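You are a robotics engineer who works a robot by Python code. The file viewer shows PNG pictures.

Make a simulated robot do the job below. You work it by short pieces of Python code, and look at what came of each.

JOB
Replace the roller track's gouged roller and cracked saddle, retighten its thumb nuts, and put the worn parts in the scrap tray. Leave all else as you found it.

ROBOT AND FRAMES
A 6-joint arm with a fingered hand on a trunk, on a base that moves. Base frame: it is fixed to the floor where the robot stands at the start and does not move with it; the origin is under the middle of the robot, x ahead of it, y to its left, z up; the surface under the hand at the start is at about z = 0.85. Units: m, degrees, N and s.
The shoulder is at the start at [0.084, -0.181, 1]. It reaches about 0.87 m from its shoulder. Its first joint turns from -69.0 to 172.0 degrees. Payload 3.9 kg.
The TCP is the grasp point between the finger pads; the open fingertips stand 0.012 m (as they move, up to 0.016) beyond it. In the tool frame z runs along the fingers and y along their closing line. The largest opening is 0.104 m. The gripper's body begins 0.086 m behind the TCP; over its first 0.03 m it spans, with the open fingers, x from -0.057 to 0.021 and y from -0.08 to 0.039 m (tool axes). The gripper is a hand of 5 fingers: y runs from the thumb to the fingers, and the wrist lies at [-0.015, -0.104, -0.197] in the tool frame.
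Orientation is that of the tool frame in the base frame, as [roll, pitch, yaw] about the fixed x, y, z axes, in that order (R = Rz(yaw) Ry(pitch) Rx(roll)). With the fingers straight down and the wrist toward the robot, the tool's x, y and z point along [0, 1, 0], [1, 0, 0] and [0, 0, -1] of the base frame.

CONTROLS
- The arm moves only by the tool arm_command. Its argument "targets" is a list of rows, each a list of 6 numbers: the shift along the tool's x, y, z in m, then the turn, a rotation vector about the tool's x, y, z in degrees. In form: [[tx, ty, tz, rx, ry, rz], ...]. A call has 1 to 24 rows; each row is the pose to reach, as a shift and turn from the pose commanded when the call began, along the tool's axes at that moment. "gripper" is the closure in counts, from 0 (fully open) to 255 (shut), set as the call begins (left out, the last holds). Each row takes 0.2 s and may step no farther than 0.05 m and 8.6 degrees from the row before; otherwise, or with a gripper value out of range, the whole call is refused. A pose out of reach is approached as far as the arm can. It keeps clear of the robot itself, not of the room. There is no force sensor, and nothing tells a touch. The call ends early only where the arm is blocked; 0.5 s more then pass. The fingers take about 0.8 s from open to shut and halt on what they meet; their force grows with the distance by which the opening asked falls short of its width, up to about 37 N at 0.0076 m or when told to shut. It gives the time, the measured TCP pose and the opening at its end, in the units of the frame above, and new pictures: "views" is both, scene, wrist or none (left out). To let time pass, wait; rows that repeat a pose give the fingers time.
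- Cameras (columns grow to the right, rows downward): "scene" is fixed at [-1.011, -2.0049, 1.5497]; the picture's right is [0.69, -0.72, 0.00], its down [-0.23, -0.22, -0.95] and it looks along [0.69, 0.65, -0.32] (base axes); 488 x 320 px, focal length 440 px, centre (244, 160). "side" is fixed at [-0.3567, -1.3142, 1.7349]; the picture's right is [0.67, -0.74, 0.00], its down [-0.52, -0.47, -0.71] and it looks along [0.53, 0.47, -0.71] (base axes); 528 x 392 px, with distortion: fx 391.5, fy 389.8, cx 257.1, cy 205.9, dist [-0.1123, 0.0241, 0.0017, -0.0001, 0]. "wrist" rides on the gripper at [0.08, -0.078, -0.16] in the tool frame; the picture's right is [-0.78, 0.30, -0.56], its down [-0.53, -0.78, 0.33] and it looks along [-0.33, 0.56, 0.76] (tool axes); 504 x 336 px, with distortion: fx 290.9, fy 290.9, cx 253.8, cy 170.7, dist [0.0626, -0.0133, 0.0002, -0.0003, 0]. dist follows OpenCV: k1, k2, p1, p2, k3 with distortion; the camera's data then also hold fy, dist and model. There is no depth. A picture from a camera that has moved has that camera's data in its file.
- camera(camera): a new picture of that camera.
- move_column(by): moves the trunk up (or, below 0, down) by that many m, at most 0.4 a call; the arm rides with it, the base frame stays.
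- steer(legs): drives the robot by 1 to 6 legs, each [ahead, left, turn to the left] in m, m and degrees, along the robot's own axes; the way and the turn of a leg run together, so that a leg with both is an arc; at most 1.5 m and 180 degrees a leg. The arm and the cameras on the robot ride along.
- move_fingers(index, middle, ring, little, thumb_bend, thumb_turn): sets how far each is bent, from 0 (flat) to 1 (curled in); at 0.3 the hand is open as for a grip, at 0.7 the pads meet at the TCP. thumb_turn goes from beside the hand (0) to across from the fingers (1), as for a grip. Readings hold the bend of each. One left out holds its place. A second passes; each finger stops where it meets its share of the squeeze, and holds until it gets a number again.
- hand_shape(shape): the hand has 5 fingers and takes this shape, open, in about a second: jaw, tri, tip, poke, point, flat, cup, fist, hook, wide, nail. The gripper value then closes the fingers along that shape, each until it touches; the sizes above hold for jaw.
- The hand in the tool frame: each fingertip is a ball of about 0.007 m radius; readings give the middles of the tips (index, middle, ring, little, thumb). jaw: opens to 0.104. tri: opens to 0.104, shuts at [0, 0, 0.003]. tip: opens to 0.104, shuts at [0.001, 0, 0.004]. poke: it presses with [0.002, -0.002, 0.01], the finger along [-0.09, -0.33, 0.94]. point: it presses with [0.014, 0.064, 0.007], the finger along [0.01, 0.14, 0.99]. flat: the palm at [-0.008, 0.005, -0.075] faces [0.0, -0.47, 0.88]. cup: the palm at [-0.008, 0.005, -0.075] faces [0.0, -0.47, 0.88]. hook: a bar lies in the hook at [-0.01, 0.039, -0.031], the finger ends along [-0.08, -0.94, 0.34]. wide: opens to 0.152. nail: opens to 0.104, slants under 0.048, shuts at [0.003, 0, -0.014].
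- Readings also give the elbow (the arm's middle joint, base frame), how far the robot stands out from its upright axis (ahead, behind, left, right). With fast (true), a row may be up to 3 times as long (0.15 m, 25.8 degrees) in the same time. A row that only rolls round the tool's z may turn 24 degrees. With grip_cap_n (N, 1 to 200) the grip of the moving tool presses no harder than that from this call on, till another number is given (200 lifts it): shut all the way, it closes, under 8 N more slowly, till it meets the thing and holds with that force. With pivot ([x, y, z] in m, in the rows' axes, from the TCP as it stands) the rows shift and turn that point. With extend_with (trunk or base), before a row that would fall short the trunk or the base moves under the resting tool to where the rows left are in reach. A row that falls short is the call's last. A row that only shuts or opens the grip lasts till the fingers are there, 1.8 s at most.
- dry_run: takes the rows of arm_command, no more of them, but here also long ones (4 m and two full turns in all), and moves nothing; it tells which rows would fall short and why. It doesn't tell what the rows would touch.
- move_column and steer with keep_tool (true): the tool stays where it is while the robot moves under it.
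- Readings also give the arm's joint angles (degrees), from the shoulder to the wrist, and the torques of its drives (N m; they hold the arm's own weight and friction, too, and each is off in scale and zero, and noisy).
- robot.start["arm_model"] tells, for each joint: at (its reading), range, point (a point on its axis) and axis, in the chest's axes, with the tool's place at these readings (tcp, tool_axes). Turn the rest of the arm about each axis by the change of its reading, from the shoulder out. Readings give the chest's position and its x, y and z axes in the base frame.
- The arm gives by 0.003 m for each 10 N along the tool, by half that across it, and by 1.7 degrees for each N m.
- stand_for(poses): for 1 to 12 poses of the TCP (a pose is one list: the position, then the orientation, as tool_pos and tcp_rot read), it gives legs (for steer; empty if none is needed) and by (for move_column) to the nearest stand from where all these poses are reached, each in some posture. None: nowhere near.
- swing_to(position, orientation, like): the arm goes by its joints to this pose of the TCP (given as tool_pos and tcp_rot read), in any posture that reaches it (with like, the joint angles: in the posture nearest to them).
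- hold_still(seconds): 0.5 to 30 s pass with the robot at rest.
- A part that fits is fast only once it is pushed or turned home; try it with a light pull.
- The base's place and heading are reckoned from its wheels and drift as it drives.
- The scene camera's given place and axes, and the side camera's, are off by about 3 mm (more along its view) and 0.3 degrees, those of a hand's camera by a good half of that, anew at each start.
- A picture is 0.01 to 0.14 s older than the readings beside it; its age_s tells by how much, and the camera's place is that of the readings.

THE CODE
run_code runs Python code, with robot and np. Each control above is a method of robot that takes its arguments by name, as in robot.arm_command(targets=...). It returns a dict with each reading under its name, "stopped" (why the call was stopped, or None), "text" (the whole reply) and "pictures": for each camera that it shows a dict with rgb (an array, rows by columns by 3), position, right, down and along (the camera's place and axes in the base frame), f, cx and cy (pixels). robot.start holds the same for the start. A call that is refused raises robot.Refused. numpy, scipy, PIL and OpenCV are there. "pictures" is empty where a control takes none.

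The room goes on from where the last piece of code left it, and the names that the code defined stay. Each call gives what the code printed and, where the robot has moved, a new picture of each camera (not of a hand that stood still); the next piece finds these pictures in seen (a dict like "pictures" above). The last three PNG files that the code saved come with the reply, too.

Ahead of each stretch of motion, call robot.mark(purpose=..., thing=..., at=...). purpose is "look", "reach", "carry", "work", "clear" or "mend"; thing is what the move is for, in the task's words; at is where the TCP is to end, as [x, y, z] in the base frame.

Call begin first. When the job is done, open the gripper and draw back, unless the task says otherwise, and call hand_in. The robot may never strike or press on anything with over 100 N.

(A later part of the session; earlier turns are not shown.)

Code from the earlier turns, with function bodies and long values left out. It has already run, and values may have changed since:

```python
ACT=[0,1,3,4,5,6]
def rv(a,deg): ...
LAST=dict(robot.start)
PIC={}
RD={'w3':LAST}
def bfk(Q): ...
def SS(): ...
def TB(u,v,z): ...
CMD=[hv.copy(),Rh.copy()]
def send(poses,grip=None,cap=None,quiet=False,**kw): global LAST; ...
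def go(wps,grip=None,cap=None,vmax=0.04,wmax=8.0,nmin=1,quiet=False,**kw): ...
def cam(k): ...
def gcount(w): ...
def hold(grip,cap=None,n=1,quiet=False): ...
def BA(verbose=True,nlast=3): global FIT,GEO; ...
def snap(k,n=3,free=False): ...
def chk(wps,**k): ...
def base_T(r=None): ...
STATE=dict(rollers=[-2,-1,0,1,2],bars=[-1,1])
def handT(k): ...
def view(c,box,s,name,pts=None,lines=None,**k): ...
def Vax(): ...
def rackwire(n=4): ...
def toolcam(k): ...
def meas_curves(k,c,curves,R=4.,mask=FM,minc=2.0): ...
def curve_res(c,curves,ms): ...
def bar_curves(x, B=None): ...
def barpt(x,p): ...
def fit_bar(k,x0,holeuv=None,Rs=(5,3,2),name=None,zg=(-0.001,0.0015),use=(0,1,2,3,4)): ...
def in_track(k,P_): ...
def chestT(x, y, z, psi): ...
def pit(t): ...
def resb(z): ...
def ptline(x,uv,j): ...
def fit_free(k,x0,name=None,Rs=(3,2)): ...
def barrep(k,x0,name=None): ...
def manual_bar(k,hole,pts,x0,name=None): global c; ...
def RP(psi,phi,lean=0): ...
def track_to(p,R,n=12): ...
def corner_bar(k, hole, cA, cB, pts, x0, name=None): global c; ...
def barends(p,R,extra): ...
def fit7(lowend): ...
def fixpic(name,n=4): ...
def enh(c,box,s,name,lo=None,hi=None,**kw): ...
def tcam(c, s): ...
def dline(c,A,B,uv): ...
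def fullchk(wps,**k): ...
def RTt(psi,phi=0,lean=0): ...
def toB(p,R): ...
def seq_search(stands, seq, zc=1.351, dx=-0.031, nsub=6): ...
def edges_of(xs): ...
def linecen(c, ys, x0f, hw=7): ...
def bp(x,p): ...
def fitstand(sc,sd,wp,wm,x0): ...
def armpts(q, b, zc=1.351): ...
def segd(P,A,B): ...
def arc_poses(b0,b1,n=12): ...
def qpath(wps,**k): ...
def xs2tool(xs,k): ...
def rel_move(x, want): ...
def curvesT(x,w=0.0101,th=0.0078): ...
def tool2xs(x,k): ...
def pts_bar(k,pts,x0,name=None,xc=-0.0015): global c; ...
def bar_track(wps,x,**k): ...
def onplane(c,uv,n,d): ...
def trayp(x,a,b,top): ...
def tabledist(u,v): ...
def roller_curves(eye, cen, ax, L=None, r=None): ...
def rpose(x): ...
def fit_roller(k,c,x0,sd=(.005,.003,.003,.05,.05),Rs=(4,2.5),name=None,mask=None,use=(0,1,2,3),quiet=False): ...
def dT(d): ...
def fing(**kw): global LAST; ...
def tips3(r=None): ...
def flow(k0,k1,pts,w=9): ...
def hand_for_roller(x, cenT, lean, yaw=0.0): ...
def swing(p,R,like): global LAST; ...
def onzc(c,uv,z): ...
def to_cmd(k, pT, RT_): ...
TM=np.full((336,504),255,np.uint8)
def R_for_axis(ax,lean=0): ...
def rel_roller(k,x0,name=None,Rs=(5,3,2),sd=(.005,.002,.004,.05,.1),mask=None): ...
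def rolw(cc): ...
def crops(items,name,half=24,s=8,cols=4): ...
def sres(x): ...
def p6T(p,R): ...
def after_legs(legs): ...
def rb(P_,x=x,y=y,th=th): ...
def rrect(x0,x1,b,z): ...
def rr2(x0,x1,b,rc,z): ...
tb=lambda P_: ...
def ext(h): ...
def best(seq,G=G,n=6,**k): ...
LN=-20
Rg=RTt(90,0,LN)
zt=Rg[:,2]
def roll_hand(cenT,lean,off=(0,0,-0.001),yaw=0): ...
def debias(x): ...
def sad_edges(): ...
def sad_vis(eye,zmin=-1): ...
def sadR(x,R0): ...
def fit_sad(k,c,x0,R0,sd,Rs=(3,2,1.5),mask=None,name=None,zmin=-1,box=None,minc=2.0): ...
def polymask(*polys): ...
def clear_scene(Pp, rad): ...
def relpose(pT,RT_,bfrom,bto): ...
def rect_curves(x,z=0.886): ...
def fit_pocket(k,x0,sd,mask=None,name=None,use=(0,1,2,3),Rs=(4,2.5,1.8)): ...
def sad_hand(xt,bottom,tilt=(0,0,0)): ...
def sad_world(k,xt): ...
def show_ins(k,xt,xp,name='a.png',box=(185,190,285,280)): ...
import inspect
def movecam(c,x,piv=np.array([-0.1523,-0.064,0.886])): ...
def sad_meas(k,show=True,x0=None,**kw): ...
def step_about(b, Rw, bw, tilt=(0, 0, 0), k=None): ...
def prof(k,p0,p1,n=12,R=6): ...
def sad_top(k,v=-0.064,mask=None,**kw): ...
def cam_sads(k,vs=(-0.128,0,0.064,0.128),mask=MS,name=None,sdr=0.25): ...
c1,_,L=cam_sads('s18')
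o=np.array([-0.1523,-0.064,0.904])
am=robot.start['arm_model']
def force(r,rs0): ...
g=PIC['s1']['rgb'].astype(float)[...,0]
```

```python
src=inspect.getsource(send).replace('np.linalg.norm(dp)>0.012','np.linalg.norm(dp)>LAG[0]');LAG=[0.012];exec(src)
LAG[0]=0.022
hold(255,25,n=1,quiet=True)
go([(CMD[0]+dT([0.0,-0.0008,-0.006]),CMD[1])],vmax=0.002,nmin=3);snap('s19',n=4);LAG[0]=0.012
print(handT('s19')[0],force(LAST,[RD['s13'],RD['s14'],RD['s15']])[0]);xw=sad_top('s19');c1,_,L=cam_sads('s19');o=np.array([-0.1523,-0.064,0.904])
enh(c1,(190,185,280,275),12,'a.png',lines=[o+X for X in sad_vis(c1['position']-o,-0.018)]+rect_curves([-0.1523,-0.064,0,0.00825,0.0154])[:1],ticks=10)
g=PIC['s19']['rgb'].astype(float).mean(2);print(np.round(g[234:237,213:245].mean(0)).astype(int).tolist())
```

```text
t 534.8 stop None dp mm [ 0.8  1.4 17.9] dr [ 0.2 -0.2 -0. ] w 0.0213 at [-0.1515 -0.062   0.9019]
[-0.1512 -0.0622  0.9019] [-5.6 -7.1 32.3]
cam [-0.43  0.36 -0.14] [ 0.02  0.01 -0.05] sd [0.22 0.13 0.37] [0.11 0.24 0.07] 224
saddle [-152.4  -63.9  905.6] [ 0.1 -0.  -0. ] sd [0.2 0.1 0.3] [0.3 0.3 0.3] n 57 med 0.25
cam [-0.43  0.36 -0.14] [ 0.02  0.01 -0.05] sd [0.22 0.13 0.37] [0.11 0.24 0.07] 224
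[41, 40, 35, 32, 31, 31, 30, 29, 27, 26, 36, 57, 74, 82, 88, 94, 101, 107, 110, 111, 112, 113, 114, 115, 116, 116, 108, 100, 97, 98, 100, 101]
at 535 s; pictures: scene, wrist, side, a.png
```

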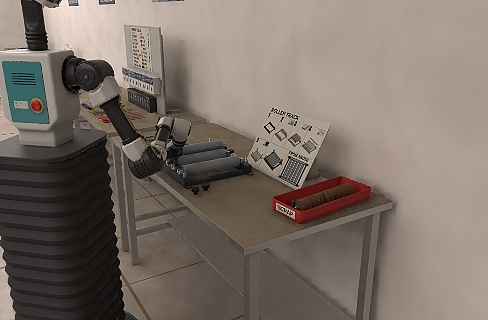

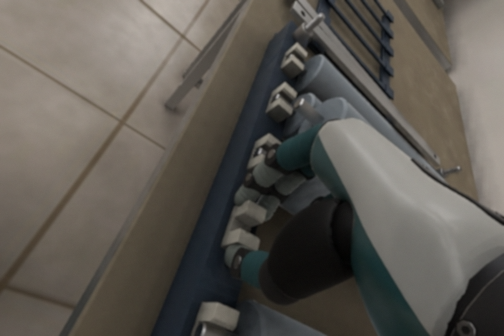

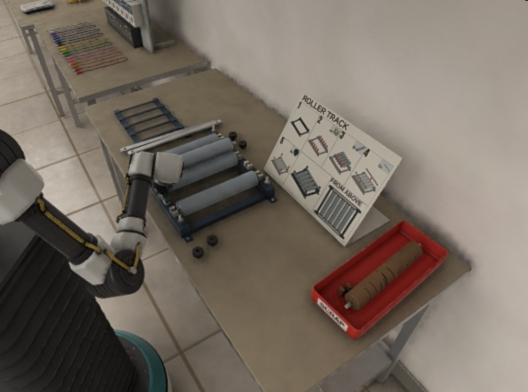

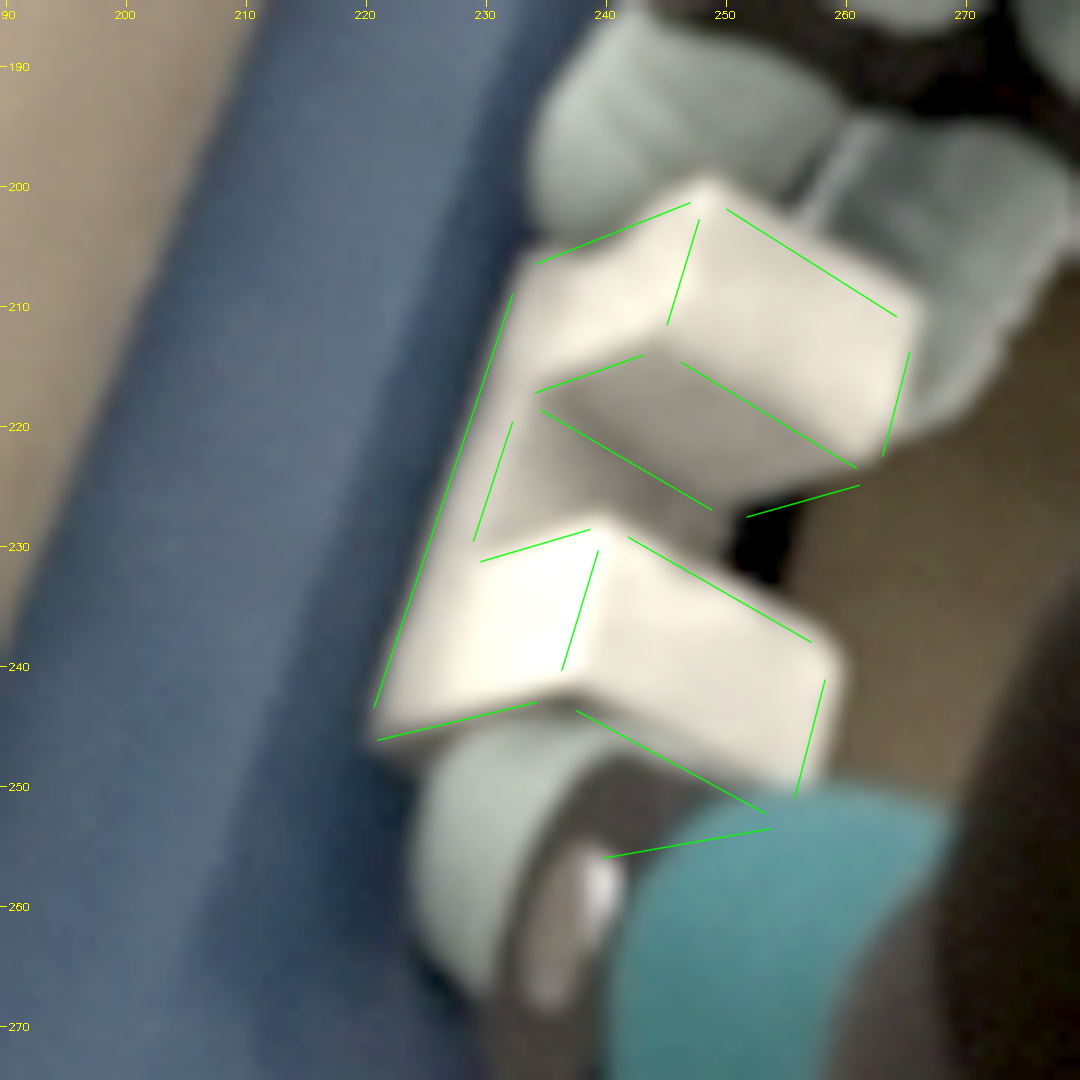

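```python
pn=TB(-0.1520,-0.0629,0.9010)
robot.mark(purpose='work',thing='spare saddle',at=TB(-0.152,-0.063,0.903).tolist())
go([(pn,CMD[1])],grip=255,cap=12,vmax=0.005);snap('s20',n=4)
print(handT('s20')[0],force(LAST,[RD['s13'],RD['s14'],RD['s15']])[0]);xw=sad_top('s20')
g=PIC['s20']['rgb'].astype(float).mean(2);print(np.round(g[234:237,213:245].mean(0)).astype(int).tolist())
go([(pn+[0,0,0.003],CMD[1])],vmax=0.0015,nmin=2);snap('s21',n=4)
print(handT('s21')[0],force(LAST,[RD['s13'],RD['s14'],RD['s15']])[0]);xw=sad_top('s21')
g=PIC['s21']['rgb'].astype(float).mean(2);print(np.round(g[234:237,213:245].mean(0)).astype(int).tolist())
for k,nm in (('s20','a.png'),('s21','b.png')):
    c1,_,L=cam_sads(k);o=np.array([-0.1523,-0.064,0.904])
    enh(c1,(190,185,280,275),10,nm,lines=[o+X for X in sad_vis(c1['position']-o,-0.018)]+rect_curves([-0.1523,-0.064,0,0.00825,0.0154])[:1],ticks=10)
```

```text
t 536.3 stop None dp mm [ 1.5 -0.4  1.1] dr [ 0.3  0.  -0.1] w 0.0222 at [-0.1504 -0.0629  0.9021]
[-0.1506 -0.0628  0.9016] [0.8 0.1 1.4]
cam [-0.4   0.6   0.95] [ 0.06 -0.02 -0.12] sd [0.22 0.13 0.36] [0.11 0.23 0.07] 240
saddle [-152.4  -63.8  905.5] [ 0.   0.  -0.1] sd [0.2 0.1 0.3] [0.3 0.3 0.3] n 57 med 0.26
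[37, 34, 32, 31, 29, 29, 27, 26, 31, 50, 70, 80, 84, 91, 98, 105, 108, 110, 112, 113, 114, 115, 117, 120, 119, 106, 98, 98, 98, 98, 98, 98]
t 537.4 stop None dp mm [ 0.4 -0.2  0.3] dr [ 0.4  0.2 -0.1] w 0.0217 at [-0.1515 -0.063   0.9043]
[-0.1509 -0.0629  0.9049] [ 1.9  0.8 -1.7]
cam [-0.25  0.02 -0.35] [-0.1   0.01 -0.1 ] sd [0.22 0.13 0.37] [0.12 0.24 0.07] 233
saddle [-152.4  -63.8  906.1] [ 0. -0.  0.] sd [0.2 0.1 0.3] [0.3 0.3 0.3] n 66 med 0.25
[37, 34, 33, 32, 31, 29, 27, 31, 49, 70, 81, 87, 93, 102, 109, 115, 119, 122, 125, 126, 126, 128, 127, 120, 110, 105, 105, 105, 106, 105, 105, 105]
cam [-0.4   0.6   0.95] [ 0.06 -0.02 -0.12] sd [0.22 0.13 0.36] [0.11 0.23 0.07] 240
cam [-0.25  0.02 -0.35] [-0.1   0.01 -0.1 ] sd [0.22 0.13 0.37] [0.12 0.24 0.07] 233
at 537 s; pictures: scene, wrist, side, a.png, b.png
```

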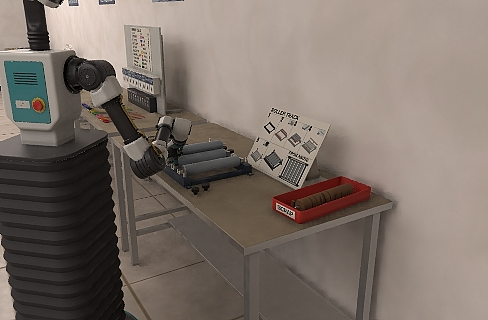

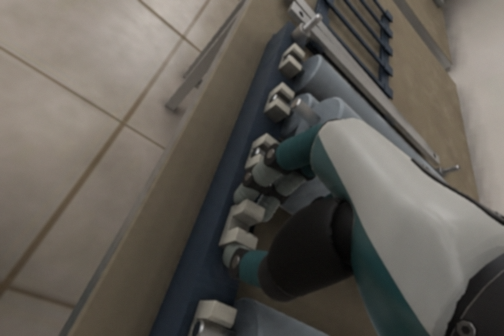

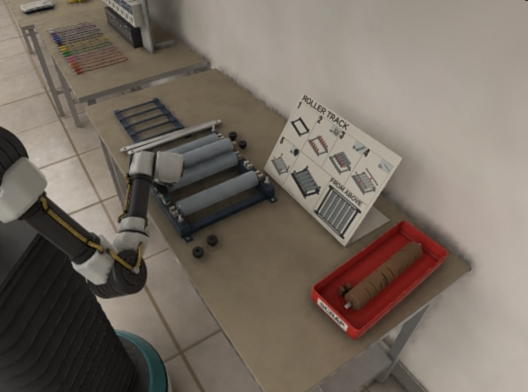

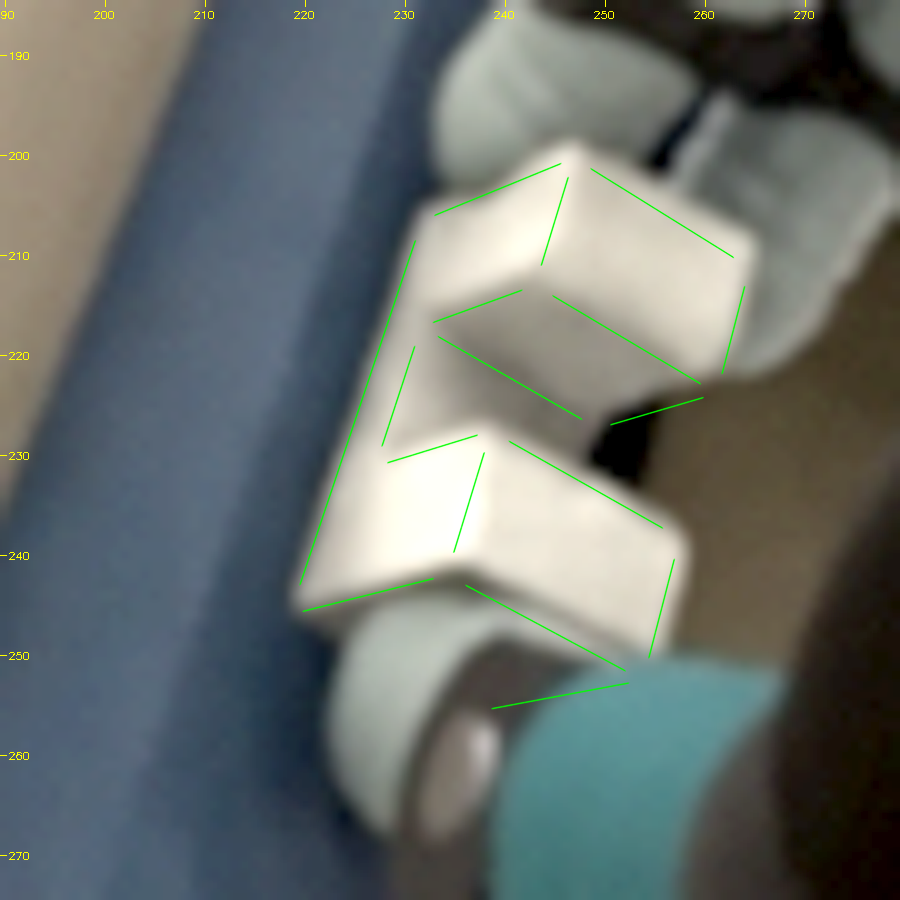

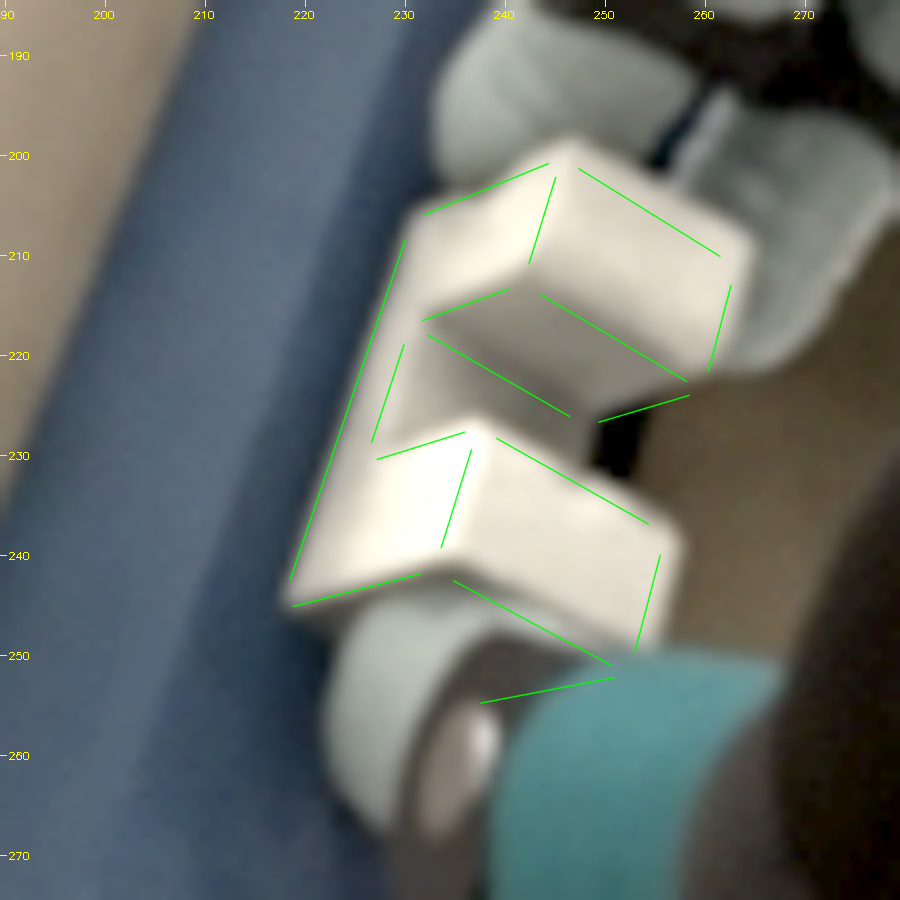

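```python
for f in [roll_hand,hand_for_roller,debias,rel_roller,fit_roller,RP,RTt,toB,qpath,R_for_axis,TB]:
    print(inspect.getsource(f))
print(LN,Rg,zt,STATE)
import linecache
ks=[k for k in linecache.cache if k.startswith('code')];ks.sort(key=lambda s:int(s[4:]))
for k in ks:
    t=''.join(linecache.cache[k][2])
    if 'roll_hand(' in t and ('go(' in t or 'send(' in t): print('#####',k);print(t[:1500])
```

```text
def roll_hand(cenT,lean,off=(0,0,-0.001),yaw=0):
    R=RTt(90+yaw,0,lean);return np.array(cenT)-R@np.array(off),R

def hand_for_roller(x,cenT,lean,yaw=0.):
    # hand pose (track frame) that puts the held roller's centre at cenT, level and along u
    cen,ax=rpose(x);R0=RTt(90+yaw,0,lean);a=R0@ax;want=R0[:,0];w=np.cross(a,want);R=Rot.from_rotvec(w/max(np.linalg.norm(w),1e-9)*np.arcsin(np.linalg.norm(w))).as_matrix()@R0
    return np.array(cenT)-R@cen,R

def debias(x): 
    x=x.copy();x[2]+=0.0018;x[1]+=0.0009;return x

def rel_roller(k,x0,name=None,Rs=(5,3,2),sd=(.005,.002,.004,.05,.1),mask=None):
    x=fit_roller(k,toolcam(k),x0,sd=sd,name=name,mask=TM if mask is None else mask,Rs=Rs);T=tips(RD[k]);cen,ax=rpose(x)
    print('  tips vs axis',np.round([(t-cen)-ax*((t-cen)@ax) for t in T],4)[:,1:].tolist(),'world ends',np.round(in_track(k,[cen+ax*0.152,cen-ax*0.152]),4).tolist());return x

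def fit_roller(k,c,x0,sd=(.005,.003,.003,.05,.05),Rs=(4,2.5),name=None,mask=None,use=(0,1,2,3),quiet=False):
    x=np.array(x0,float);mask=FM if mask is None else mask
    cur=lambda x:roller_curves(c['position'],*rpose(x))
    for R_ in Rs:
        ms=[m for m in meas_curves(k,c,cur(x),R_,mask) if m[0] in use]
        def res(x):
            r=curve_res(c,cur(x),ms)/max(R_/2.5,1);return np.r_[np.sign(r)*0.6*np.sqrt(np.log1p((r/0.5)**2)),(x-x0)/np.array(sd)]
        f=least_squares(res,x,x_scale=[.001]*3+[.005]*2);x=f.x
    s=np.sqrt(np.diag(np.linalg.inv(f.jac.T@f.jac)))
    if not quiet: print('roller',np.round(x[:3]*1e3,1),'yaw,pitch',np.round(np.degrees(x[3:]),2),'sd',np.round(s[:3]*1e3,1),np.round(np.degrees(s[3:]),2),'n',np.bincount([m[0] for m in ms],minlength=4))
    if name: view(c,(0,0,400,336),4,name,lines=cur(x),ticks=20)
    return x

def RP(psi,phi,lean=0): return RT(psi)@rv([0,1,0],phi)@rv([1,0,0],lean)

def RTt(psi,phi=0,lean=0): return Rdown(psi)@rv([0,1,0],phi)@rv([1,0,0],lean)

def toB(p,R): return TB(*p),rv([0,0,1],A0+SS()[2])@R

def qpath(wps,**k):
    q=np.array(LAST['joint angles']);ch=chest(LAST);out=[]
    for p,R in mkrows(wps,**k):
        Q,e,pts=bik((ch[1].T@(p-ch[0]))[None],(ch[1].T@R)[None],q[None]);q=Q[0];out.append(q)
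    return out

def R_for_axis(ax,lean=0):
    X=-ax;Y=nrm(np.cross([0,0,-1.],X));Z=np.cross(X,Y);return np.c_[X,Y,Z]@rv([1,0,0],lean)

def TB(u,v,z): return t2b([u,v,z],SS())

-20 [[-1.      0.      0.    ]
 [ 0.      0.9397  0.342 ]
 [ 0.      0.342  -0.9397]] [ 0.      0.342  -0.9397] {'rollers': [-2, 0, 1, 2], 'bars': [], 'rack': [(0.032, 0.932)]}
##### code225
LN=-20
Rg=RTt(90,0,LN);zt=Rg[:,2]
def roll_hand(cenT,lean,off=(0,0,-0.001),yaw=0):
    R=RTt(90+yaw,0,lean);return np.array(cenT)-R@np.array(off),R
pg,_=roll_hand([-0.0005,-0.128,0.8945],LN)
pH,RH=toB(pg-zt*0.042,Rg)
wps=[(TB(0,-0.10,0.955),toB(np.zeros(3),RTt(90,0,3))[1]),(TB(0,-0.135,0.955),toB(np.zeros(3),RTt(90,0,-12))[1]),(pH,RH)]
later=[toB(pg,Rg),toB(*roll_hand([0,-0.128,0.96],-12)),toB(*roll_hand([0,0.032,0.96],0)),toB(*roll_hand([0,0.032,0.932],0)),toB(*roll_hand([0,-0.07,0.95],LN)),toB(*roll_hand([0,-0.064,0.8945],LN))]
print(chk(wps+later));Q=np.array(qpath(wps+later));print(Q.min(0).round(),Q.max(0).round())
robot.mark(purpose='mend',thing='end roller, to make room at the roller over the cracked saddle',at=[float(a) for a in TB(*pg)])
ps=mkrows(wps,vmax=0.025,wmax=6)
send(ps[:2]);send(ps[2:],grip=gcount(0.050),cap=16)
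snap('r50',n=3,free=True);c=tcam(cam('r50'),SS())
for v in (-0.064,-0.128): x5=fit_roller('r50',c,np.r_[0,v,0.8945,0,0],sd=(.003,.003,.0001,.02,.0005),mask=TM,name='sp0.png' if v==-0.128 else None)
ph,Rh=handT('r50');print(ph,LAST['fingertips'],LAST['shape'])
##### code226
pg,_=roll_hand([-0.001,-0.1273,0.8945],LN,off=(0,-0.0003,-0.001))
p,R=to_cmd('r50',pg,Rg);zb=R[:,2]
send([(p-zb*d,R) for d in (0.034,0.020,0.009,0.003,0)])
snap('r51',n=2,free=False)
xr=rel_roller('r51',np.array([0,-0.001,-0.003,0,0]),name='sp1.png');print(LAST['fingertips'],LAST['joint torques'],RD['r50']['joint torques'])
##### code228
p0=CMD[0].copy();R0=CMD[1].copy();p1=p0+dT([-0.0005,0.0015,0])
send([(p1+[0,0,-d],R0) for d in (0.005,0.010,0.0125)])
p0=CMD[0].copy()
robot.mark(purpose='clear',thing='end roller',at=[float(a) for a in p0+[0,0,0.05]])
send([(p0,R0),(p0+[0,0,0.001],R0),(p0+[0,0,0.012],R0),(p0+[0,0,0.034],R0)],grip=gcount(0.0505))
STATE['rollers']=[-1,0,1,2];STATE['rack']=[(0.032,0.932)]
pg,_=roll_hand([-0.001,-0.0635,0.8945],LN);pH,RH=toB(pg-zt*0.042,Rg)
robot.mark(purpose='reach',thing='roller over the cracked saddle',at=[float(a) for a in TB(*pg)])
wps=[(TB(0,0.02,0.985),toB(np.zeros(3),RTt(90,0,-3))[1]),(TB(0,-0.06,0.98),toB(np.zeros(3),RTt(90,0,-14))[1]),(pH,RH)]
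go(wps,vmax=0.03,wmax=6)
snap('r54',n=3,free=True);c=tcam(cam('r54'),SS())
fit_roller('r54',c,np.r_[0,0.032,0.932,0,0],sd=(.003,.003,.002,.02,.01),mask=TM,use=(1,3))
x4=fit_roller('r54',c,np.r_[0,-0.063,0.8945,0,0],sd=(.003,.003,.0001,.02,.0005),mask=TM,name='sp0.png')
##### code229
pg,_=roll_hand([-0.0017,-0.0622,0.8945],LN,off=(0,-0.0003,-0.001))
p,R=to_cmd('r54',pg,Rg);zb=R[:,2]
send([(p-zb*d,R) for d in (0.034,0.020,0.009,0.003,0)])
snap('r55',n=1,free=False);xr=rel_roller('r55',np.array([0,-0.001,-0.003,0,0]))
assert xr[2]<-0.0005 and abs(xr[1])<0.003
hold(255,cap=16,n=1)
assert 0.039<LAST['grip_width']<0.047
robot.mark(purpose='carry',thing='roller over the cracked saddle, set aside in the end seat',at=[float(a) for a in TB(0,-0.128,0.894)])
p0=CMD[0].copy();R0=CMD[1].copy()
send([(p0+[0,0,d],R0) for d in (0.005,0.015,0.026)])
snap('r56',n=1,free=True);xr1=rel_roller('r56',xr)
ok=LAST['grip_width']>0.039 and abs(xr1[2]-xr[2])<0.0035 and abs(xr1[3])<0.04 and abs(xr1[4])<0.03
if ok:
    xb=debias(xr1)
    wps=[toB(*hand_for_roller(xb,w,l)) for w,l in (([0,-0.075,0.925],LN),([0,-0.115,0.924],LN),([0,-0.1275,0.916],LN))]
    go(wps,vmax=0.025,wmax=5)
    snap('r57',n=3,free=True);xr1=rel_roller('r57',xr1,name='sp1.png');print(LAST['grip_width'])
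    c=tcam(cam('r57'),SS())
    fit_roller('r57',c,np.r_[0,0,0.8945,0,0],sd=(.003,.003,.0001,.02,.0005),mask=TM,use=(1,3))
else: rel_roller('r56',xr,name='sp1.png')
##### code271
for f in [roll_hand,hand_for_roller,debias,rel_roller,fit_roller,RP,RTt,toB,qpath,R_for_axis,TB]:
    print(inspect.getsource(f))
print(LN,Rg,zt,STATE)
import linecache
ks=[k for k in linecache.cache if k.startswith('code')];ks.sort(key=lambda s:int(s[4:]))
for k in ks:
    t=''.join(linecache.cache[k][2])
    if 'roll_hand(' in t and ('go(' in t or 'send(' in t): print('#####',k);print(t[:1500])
at 537 s; pictures: none, as the robot has not moved
```

```python
R0_=CMD[1].copy();pn=TB(-0.1524,-0.0633,0.9010)
send([(pn+[0,0,d],R0_) for d in (0.0,-0.004,-0.007,-0.007)],grip=255,cap=14)
robot.mark(purpose='clear',thing='spare saddle',at=(pn+[0,0,0.03]).tolist())
send([(pn+[0,0,d],R0_) for d in (-0.003,-0.001,0.0,0.008,0.022,0.032)],grip=gcount(0.042))
snap('s22',n=5,free=True)
M3=polymask([(245,140),(262,130),(300,120),(330,112),(504,112),(504,336),(228,336),(214,275),(222,250),(262,243),(280,200),(235,200),(232,170)])
view(cam('s22'),(150,60,330,336),5,'a.png',ticks=10)
```

```text
t 538.4 stop None dp mm [1.2 0.8 9.3] dr [ 0.1 -0.1 -0. ] w 0.0234 at [-0.1514 -0.0622  0.9033]
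t 540.0 stop None dp mm [-0.8 -0.3  0.3] dr [0.2 0.2 0.1] w 0.0432 at [-0.1531 -0.0638  0.9333]
at 540 s; pictures: scene, wrist, side, a.png
```

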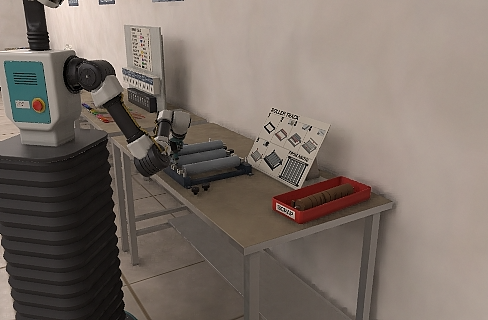

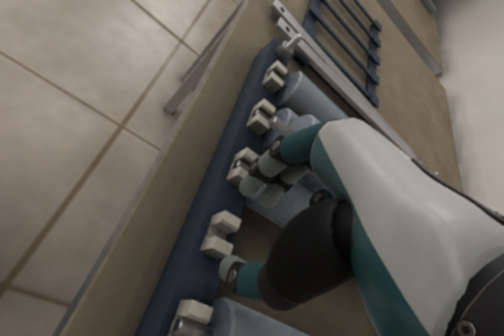

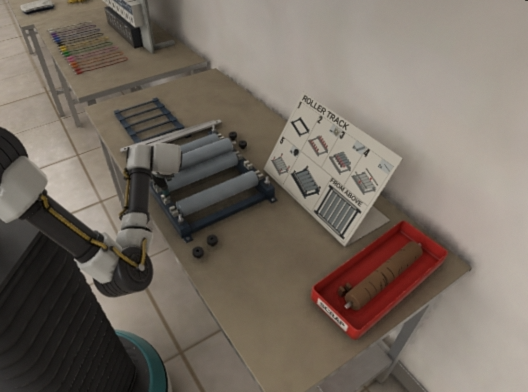

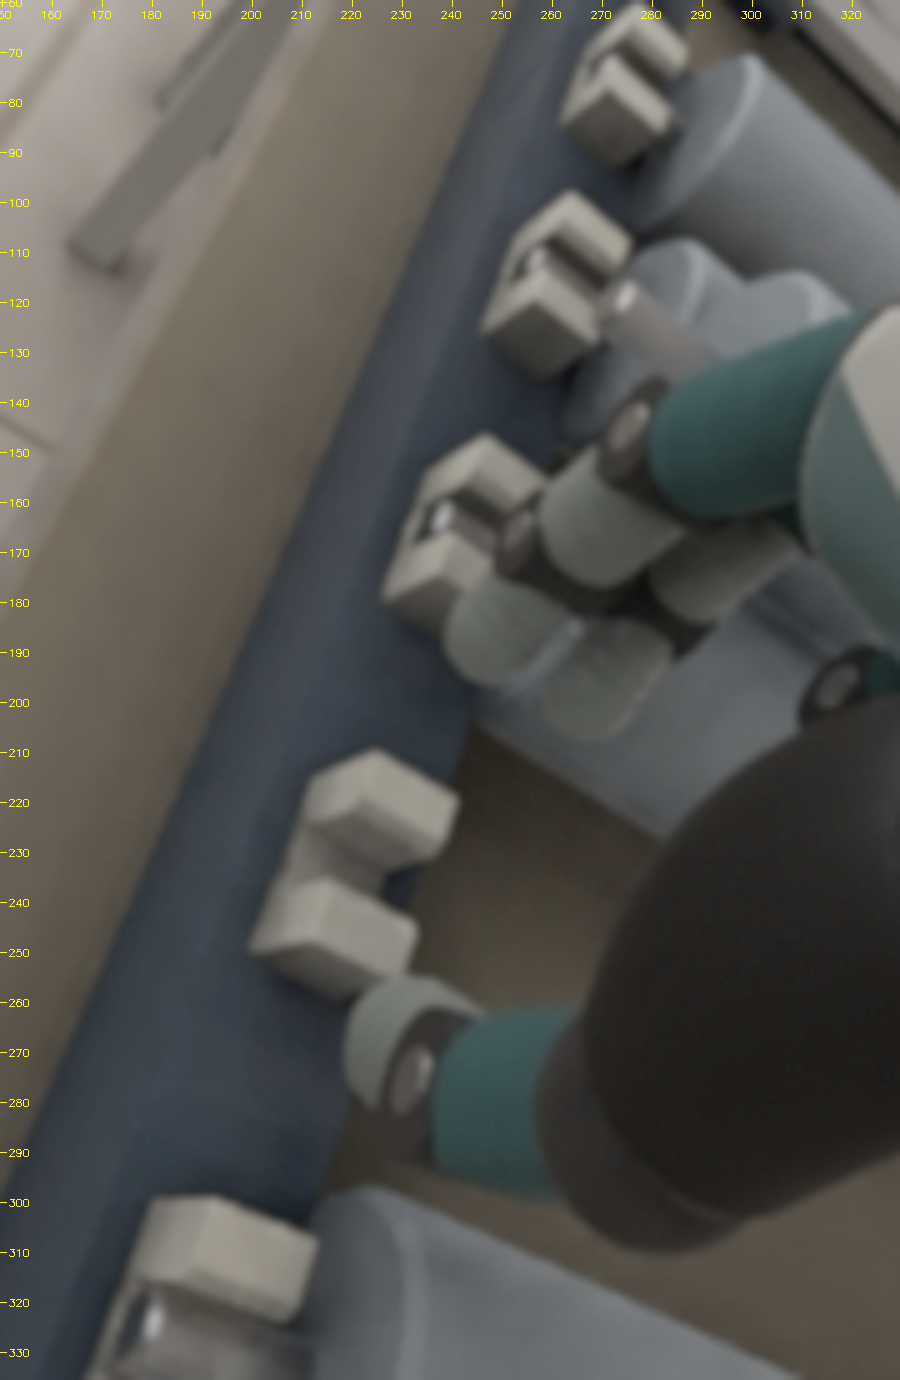

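```python
M3=polymask([(238,178),(248,170),(250,158),(262,148),(270,135),(280,132),(330,112),(504,112),(504,336),(228,336),(216,275),(220,256),(240,250),(280,210),(238,200)],[(268,113),(300,113),(300,140),(268,132)])
for k in ('s22','s0'):
    c1,_,L=cam_sads(k,mask=M3);print(k)
    for v in (-0.128,-0.064,0,0.064,0.128):
        x_=fit_sad(k,c1,np.r_[-0.1523,v,0.9045,0,0,0],np.eye(3),[.0002,.0002,.003,.3,.3,.3],mask=M3,zmin=-0.016)
    x_=fit_sad(k,c1,np.r_[-0.1523,-0.064,0.9045,0,0,0],np.eye(3),[.002,.002,.003,2,2,2],mask=M3,zmin=-0.016)
    o=np.array([-0.1523,-0.064,0.904])
    enh(c1,(185,195,260,270),14,k+'.png',lines=[o+X for X in sad_vis(c1['position']-o,-0.018)]+rect_curves([-0.1523,-0.064,0,0.008,0.015])[::2],ticks=10)
```

```text
cam [-0.17  0.31  0.94] [-0.06 -0.01 -0.24] sd [0.21 0.13 0.41] [0.13 0.24 0.07] 248
s22
saddle [-152.3 -128.   903.9] [-0.  -0.   0.1] sd [0.2 0.1 0.5] [0.3 0.3 0.3] n 48 med 0.12
saddle [-152.3  -64.1  904.9] [ 0.1 -0.   0.3] sd [0.2 0.1 0.4] [0.3 0.3 0.3] n 87 med 0.23
saddle [-152.2   -0.1  904.4] [-0.   0.   0.3] sd [0.1 0.2 0.4] [0.3 0.3 0.3] n 54 med 0.29
saddle [-152.3   64.   904.7] [0.1 0.  0.2] sd [0.1 0.2 0.3] [0.3 0.3 0.3] n 77 med 0.29
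saddle [-152.3  128.   903.9] [0.1 0.  0.1] sd [0.1 0.2 0.2] [0.3 0.3 0.3] n 78 med 0.24
saddle [-152.7  -64.6  905.9] [0.9 0.9 0.9] sd [0.6 0.4 1.1] [0.7 1.2 0.5] n 97 med 0.15
cam [-0.11 -0.63  1.25] [ 0.04 -0.06 -0.37] sd [0.2  0.17 0.51] [0.15 0.24 0.07] 187
s0
saddle [-152.3 -128.   904.1] [-0.  -0.   0.1] sd [0.2 0.1 0.6] [0.3 0.3 0.3] n 22 med 0.2
saddle [-153.   -63.3  904.5] [ 0.2  0.2 -0.2] sd [0.1 0.2 0.4] [0.3 0.3 0.3] n 84 med 0.17
saddle [-152.4    0.   905.4] [0.  0.  0.2] sd [0.1 0.2 0.5] [0.3 0.3 0.3] n 46 med 0.3
saddle [-152.3   64.   905.2] [0.  0.1 0.2] sd [0.1 0.2 0.3] [0.3 0.3 0.3] n 56 med 0.22
saddle [-152.3  128.   903.9] [0.2 0.  0.1] sd [0.1 0.2 0.2] [0.3 0.3 0.3] n 76 med 0.2
saddle [-153.4  -63.6  905.1] [-1.8  1.  -0.9] sd [0.6 0.6 1.4] [0.8 0.9 0.5] n 95 med 0.15
at 540 s; pictures: s22.png, s0.png
```

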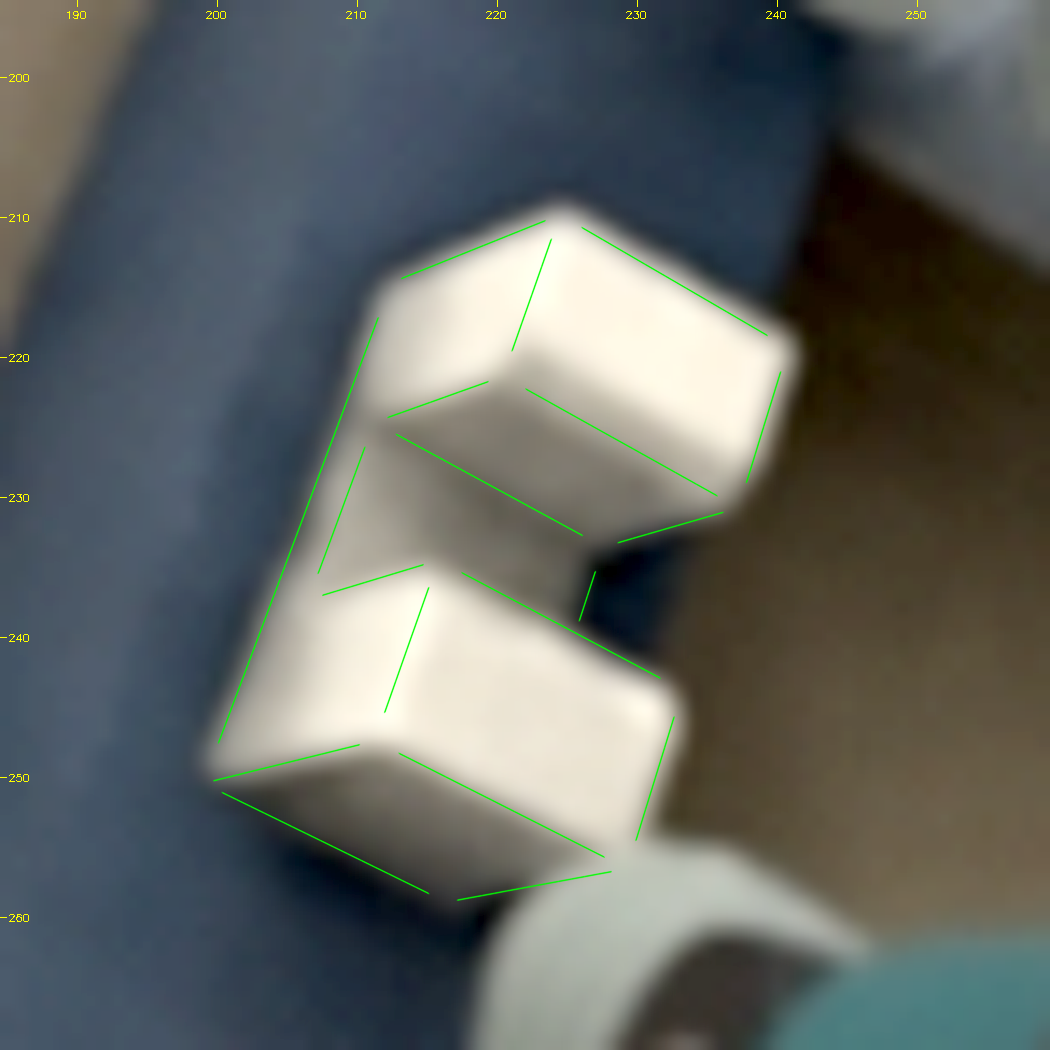

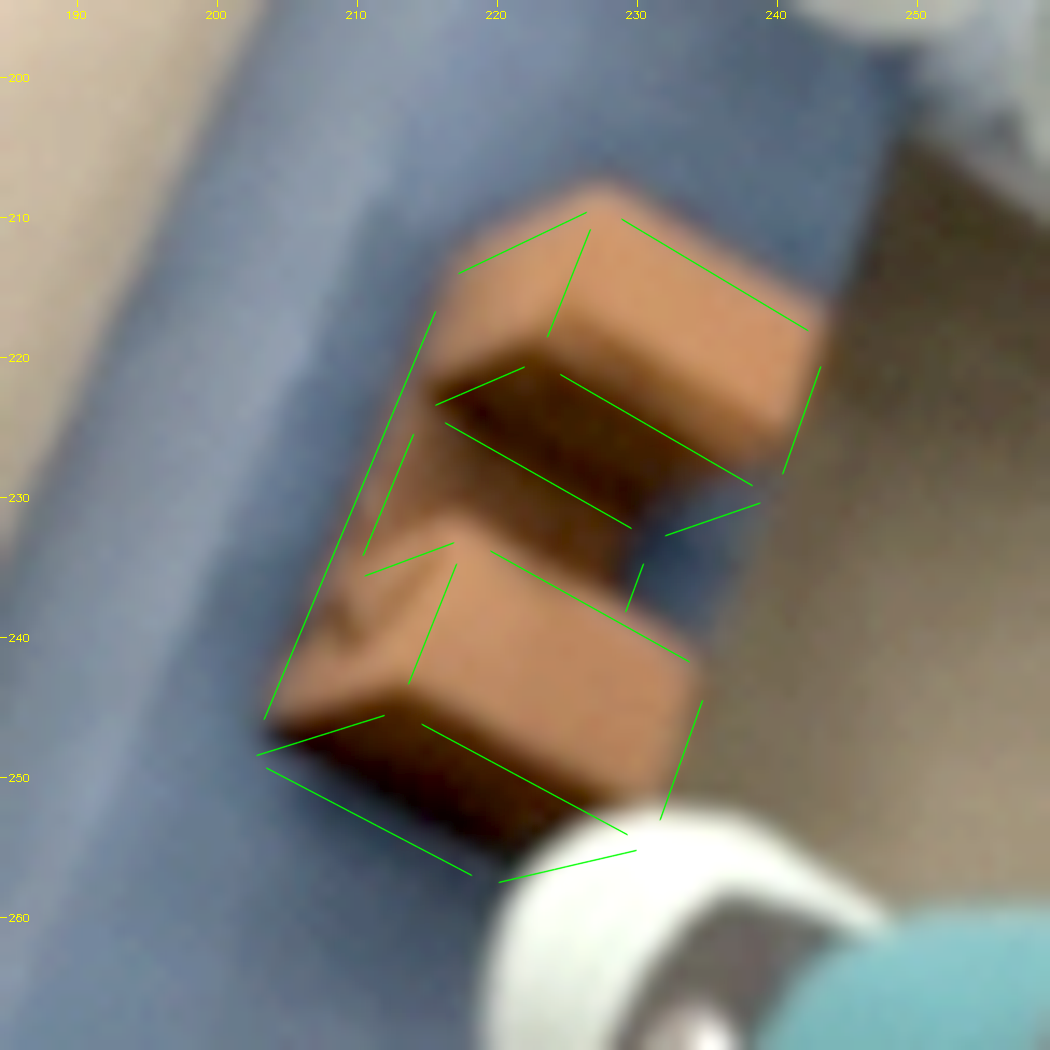

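```python
pg,_=roll_hand([-0.001,-0.128,0.8945],LN)
pH,RH=toB(pg-zt*0.042,Rg)
wps=[toB(np.array([-0.12,-0.078,0.955]),RTt(90,0,-4)),toB(np.array([-0.025,-0.135,0.955]),RTt(90,0,-16)),(pH,RH)]
later=[toB(pg,Rg),toB(*roll_hand([0,-0.128,0.925],LN)),toB(*roll_hand([0,-0.064,0.925],LN)),toB(*roll_hand([0,-0.064,0.8945],LN)),toB(*roll_hand([0,-0.06,0.99],-12)),toB(*roll_hand([0,0.032,0.98],0)),toB(*roll_hand([0,0.032,0.928],0))]
print(chk(wps+later));Q=np.array(qpath(wps+later));print(Q.min(0).round(),Q.max(0).round())
assert Q[:,1].max()<75
robot.mark(purpose='reach',thing='roller set aside in the end seat',at=[float(a) for a in TB(*pg)])
go(wps,grip=gcount(0.050),cap=16,vmax=0.03,wmax=6)
snap('r60',n=3,free=True);c=tcam(cam('r60'),SS())
fit_roller('r60',c,np.r_[0,0,0.8945,0,0],sd=(.003,.003,.0001,.02,.0005),mask=TM,use=(1,3))
x5=fit_roller('r60',c,np.r_[0,-0.128,0.8945,0,0],sd=(.003,.003,.0001,.02,.0005),mask=TM,name='a.png')
print(handT('r60')[0],LAST['fingertips'])
c=tcam(cam('r50'),FIT['S'][8]);fit_roller('r50',c,np.r_[0,-0.128,0.8945,0,0],sd=(.003,.003,.0001,.02,.0005),mask=TM)
```

```text
{'margin': 29.6, 'elbow': -0.19, 'err': 0.0, 'q': [39.0, 20.0, 60.0, 45.0, -78.0, -54.0]}
[ -2.  20.   0.  60.  45. -84. -75.] [ 39.  56.   0. 114. 103. -56. -28.]
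t 542.7 stop None dp mm [ 0.4  0.6 -0. ] dr [0.1 0.2 0. ] w 0.0491 at [-0.0008 -0.1414  0.933 ]
roller [ -2.2  -1.5 894.5] yaw,pitch [0.06 0.  ] sd [0.2 0.5 0.1] [0.39 0.03] n [ 0 39  0 15]
roller [  -1.2 -129.1  894.6] yaw,pitch [-0.3 -0. ] sd [0.2 0.1 0.1] [0.08 0.03] n [45 44  7  9]
[-0.0007 -0.1425  0.9328] [[0.0093, 0.0324, 0.0032], [-0.0091, 0.0326, 0.004], [-0.0261, -0.0072, -0.0554], [-0.0358, -0.008, -0.0617], [0.0003, -0.0334, 0.0024]]
roller [  -1.2 -127.3  894.6] yaw,pitch [ 0.01 -0.  ] sd [0.1 0.1 0.1] [0.07 0.03] n [46 45 10 22]
at 543 s; pictures: scene, wrist, side, a.png
```

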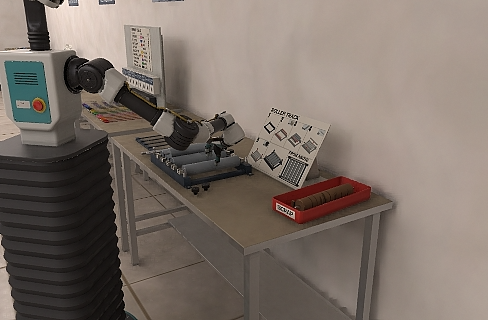

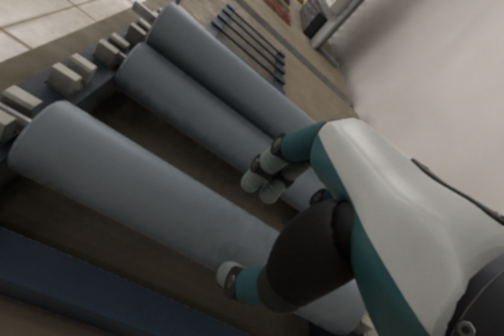

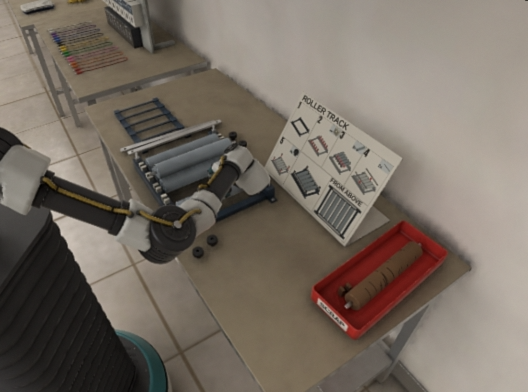

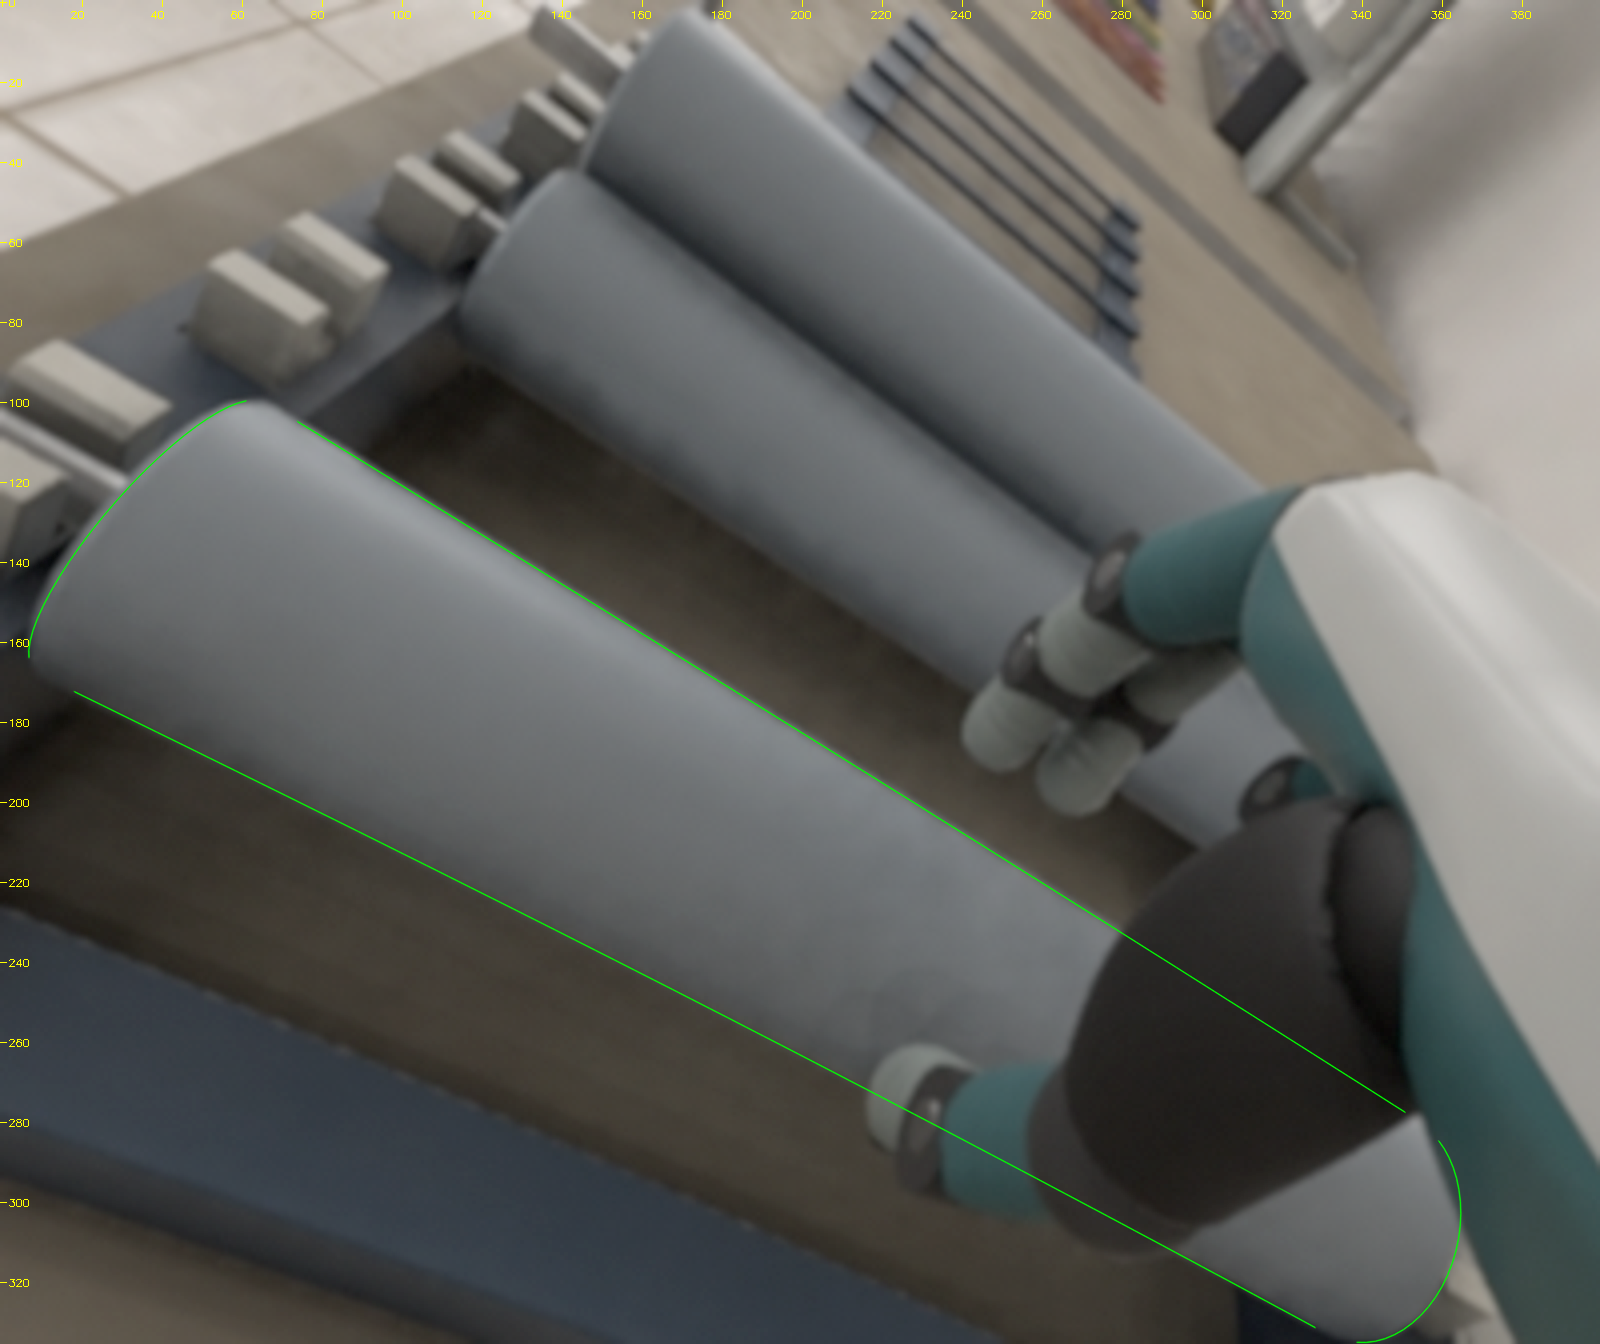

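```python
pg,_=roll_hand([-0.0012,-0.1290,0.8945],LN,off=(0,-0.0003,-0.001),yaw=-0.2)
p,R=to_cmd('r60',pg,RTt(89.8,0,LN));zb=R[:,2]
send([(p-zb*d,R) for d in (0.034,0.020,0.009,0.003,0)])
snap('r61',n=1,free=False);xr=rel_roller('r61',np.array([0,-0.001,-0.003,0,0]))
assert xr[2]<-0.0005 and abs(xr[1])<0.003
hold(255,cap=16,n=1)
assert 0.039<LAST['grip_width']<0.047
robot.mark(purpose='carry',thing='roller, back to its seat over the new saddle',at=[float(a) for a in TB(0,-0.064,0.894)])
p0=CMD[0].copy();R0_=CMD[1].copy()
send([(p0+[0,0,d],R0_) for d in (0.005,0.015,0.026)])
snap('r62',n=1,free=True);xr1=rel_roller('r62',xr)
ok=LAST['grip_width']>0.039 and abs(xr1[2]-xr[2])<0.0035 and abs(xr1[3])<0.04 and abs(xr1[4])<0.03
if ok:
    xb=debias(xr1)
    wps=[toB(*hand_for_roller(xb,w,l)) for w,l in (([0,-0.117,0.925],LN),([0,-0.076,0.924],LN),([0,-0.0652,0.916],LN))]
    go(wps,vmax=0.025,wmax=5)
    snap('r63',n=3,free=True);xr1=rel_roller('r63',xr1,name='a.png');print(LAST['grip_width'])
    c=tcam(cam('r63'),SS())
    fit_roller('r63',c,np.r_[0,0,0.8945,0,0],sd=(.003,.003,.0001,.02,.0005),mask=TM,use=(1,3))
else: rel_roller('r62',xr,name='a.png')
```

```text
t 544.3 stop None dp mm [ 0.4  0.5 -1.6] dr [0.1 0.4 0.3] w 0.0491 at [-0.0013 -0.1273  0.8923]
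roller [-0.4 -1.3 -1.5] yaw,pitch [0.2  0.31] sd [0.2 0.3 0.9] [0.22 0.6 ] n [27 45 16  0]
  tips vs axis [[0.0337, 0.0046], [0.034, 0.0055], [-0.0321, 0.0039]] world ends [[-0.1528, -0.129, 0.8938], [0.1512, -0.1304, 0.8939]]
t 546.2 stop None dp mm [-1.9  1.5  0.3] dr [0.1 0.4 0.3] w 0.0427 at [-0.0037 -0.127   0.8942]
t 547.4 stop None dp mm [-0.2  1.   0.7] dr [0.2 0.4 0.4] w 0.0426 at [-0.002  -0.127   0.9206]
roller [-0.1 -1.  -0.8] yaw,pitch [0.25 0.24] sd [0.2 0.3 0.9] [0.23 0.59] n [28 47 15  0]
  tips vs axis [[0.0295, 0.0041], [0.0295, 0.0047], [-0.029, 0.0041]] world ends [[-0.1533, -0.128, 0.9209], [0.1507, -0.1299, 0.9209]]
t 548.9 stop None dp mm [1.2 1.3 0.2] dr [ 0.1  0.1 -0.2] w 0.0426 at [ 0.0007 -0.0639  0.9171]
roller [-0.5 -1.7 -2.1] yaw,pitch [0.28 0.34] sd [0.2 0.3 0.9] [0.21 0.56] n [27 44 15  0]
  tips vs axis [[0.0302, 0.0054], [0.0302, 0.006], [-0.0283, 0.0054]] world ends [[-0.151, -0.0666, 0.9187], [0.153, -0.068, 0.9186]]
0.0426
roller [ -1.6  -1.1 894.5] yaw,pitch [0.21 0.  ] sd [0.4 0.5 0.1] [0.34 0.03] n [ 0 33  0  4]
at 549 s; pictures: scene, wrist, side, a.png
```

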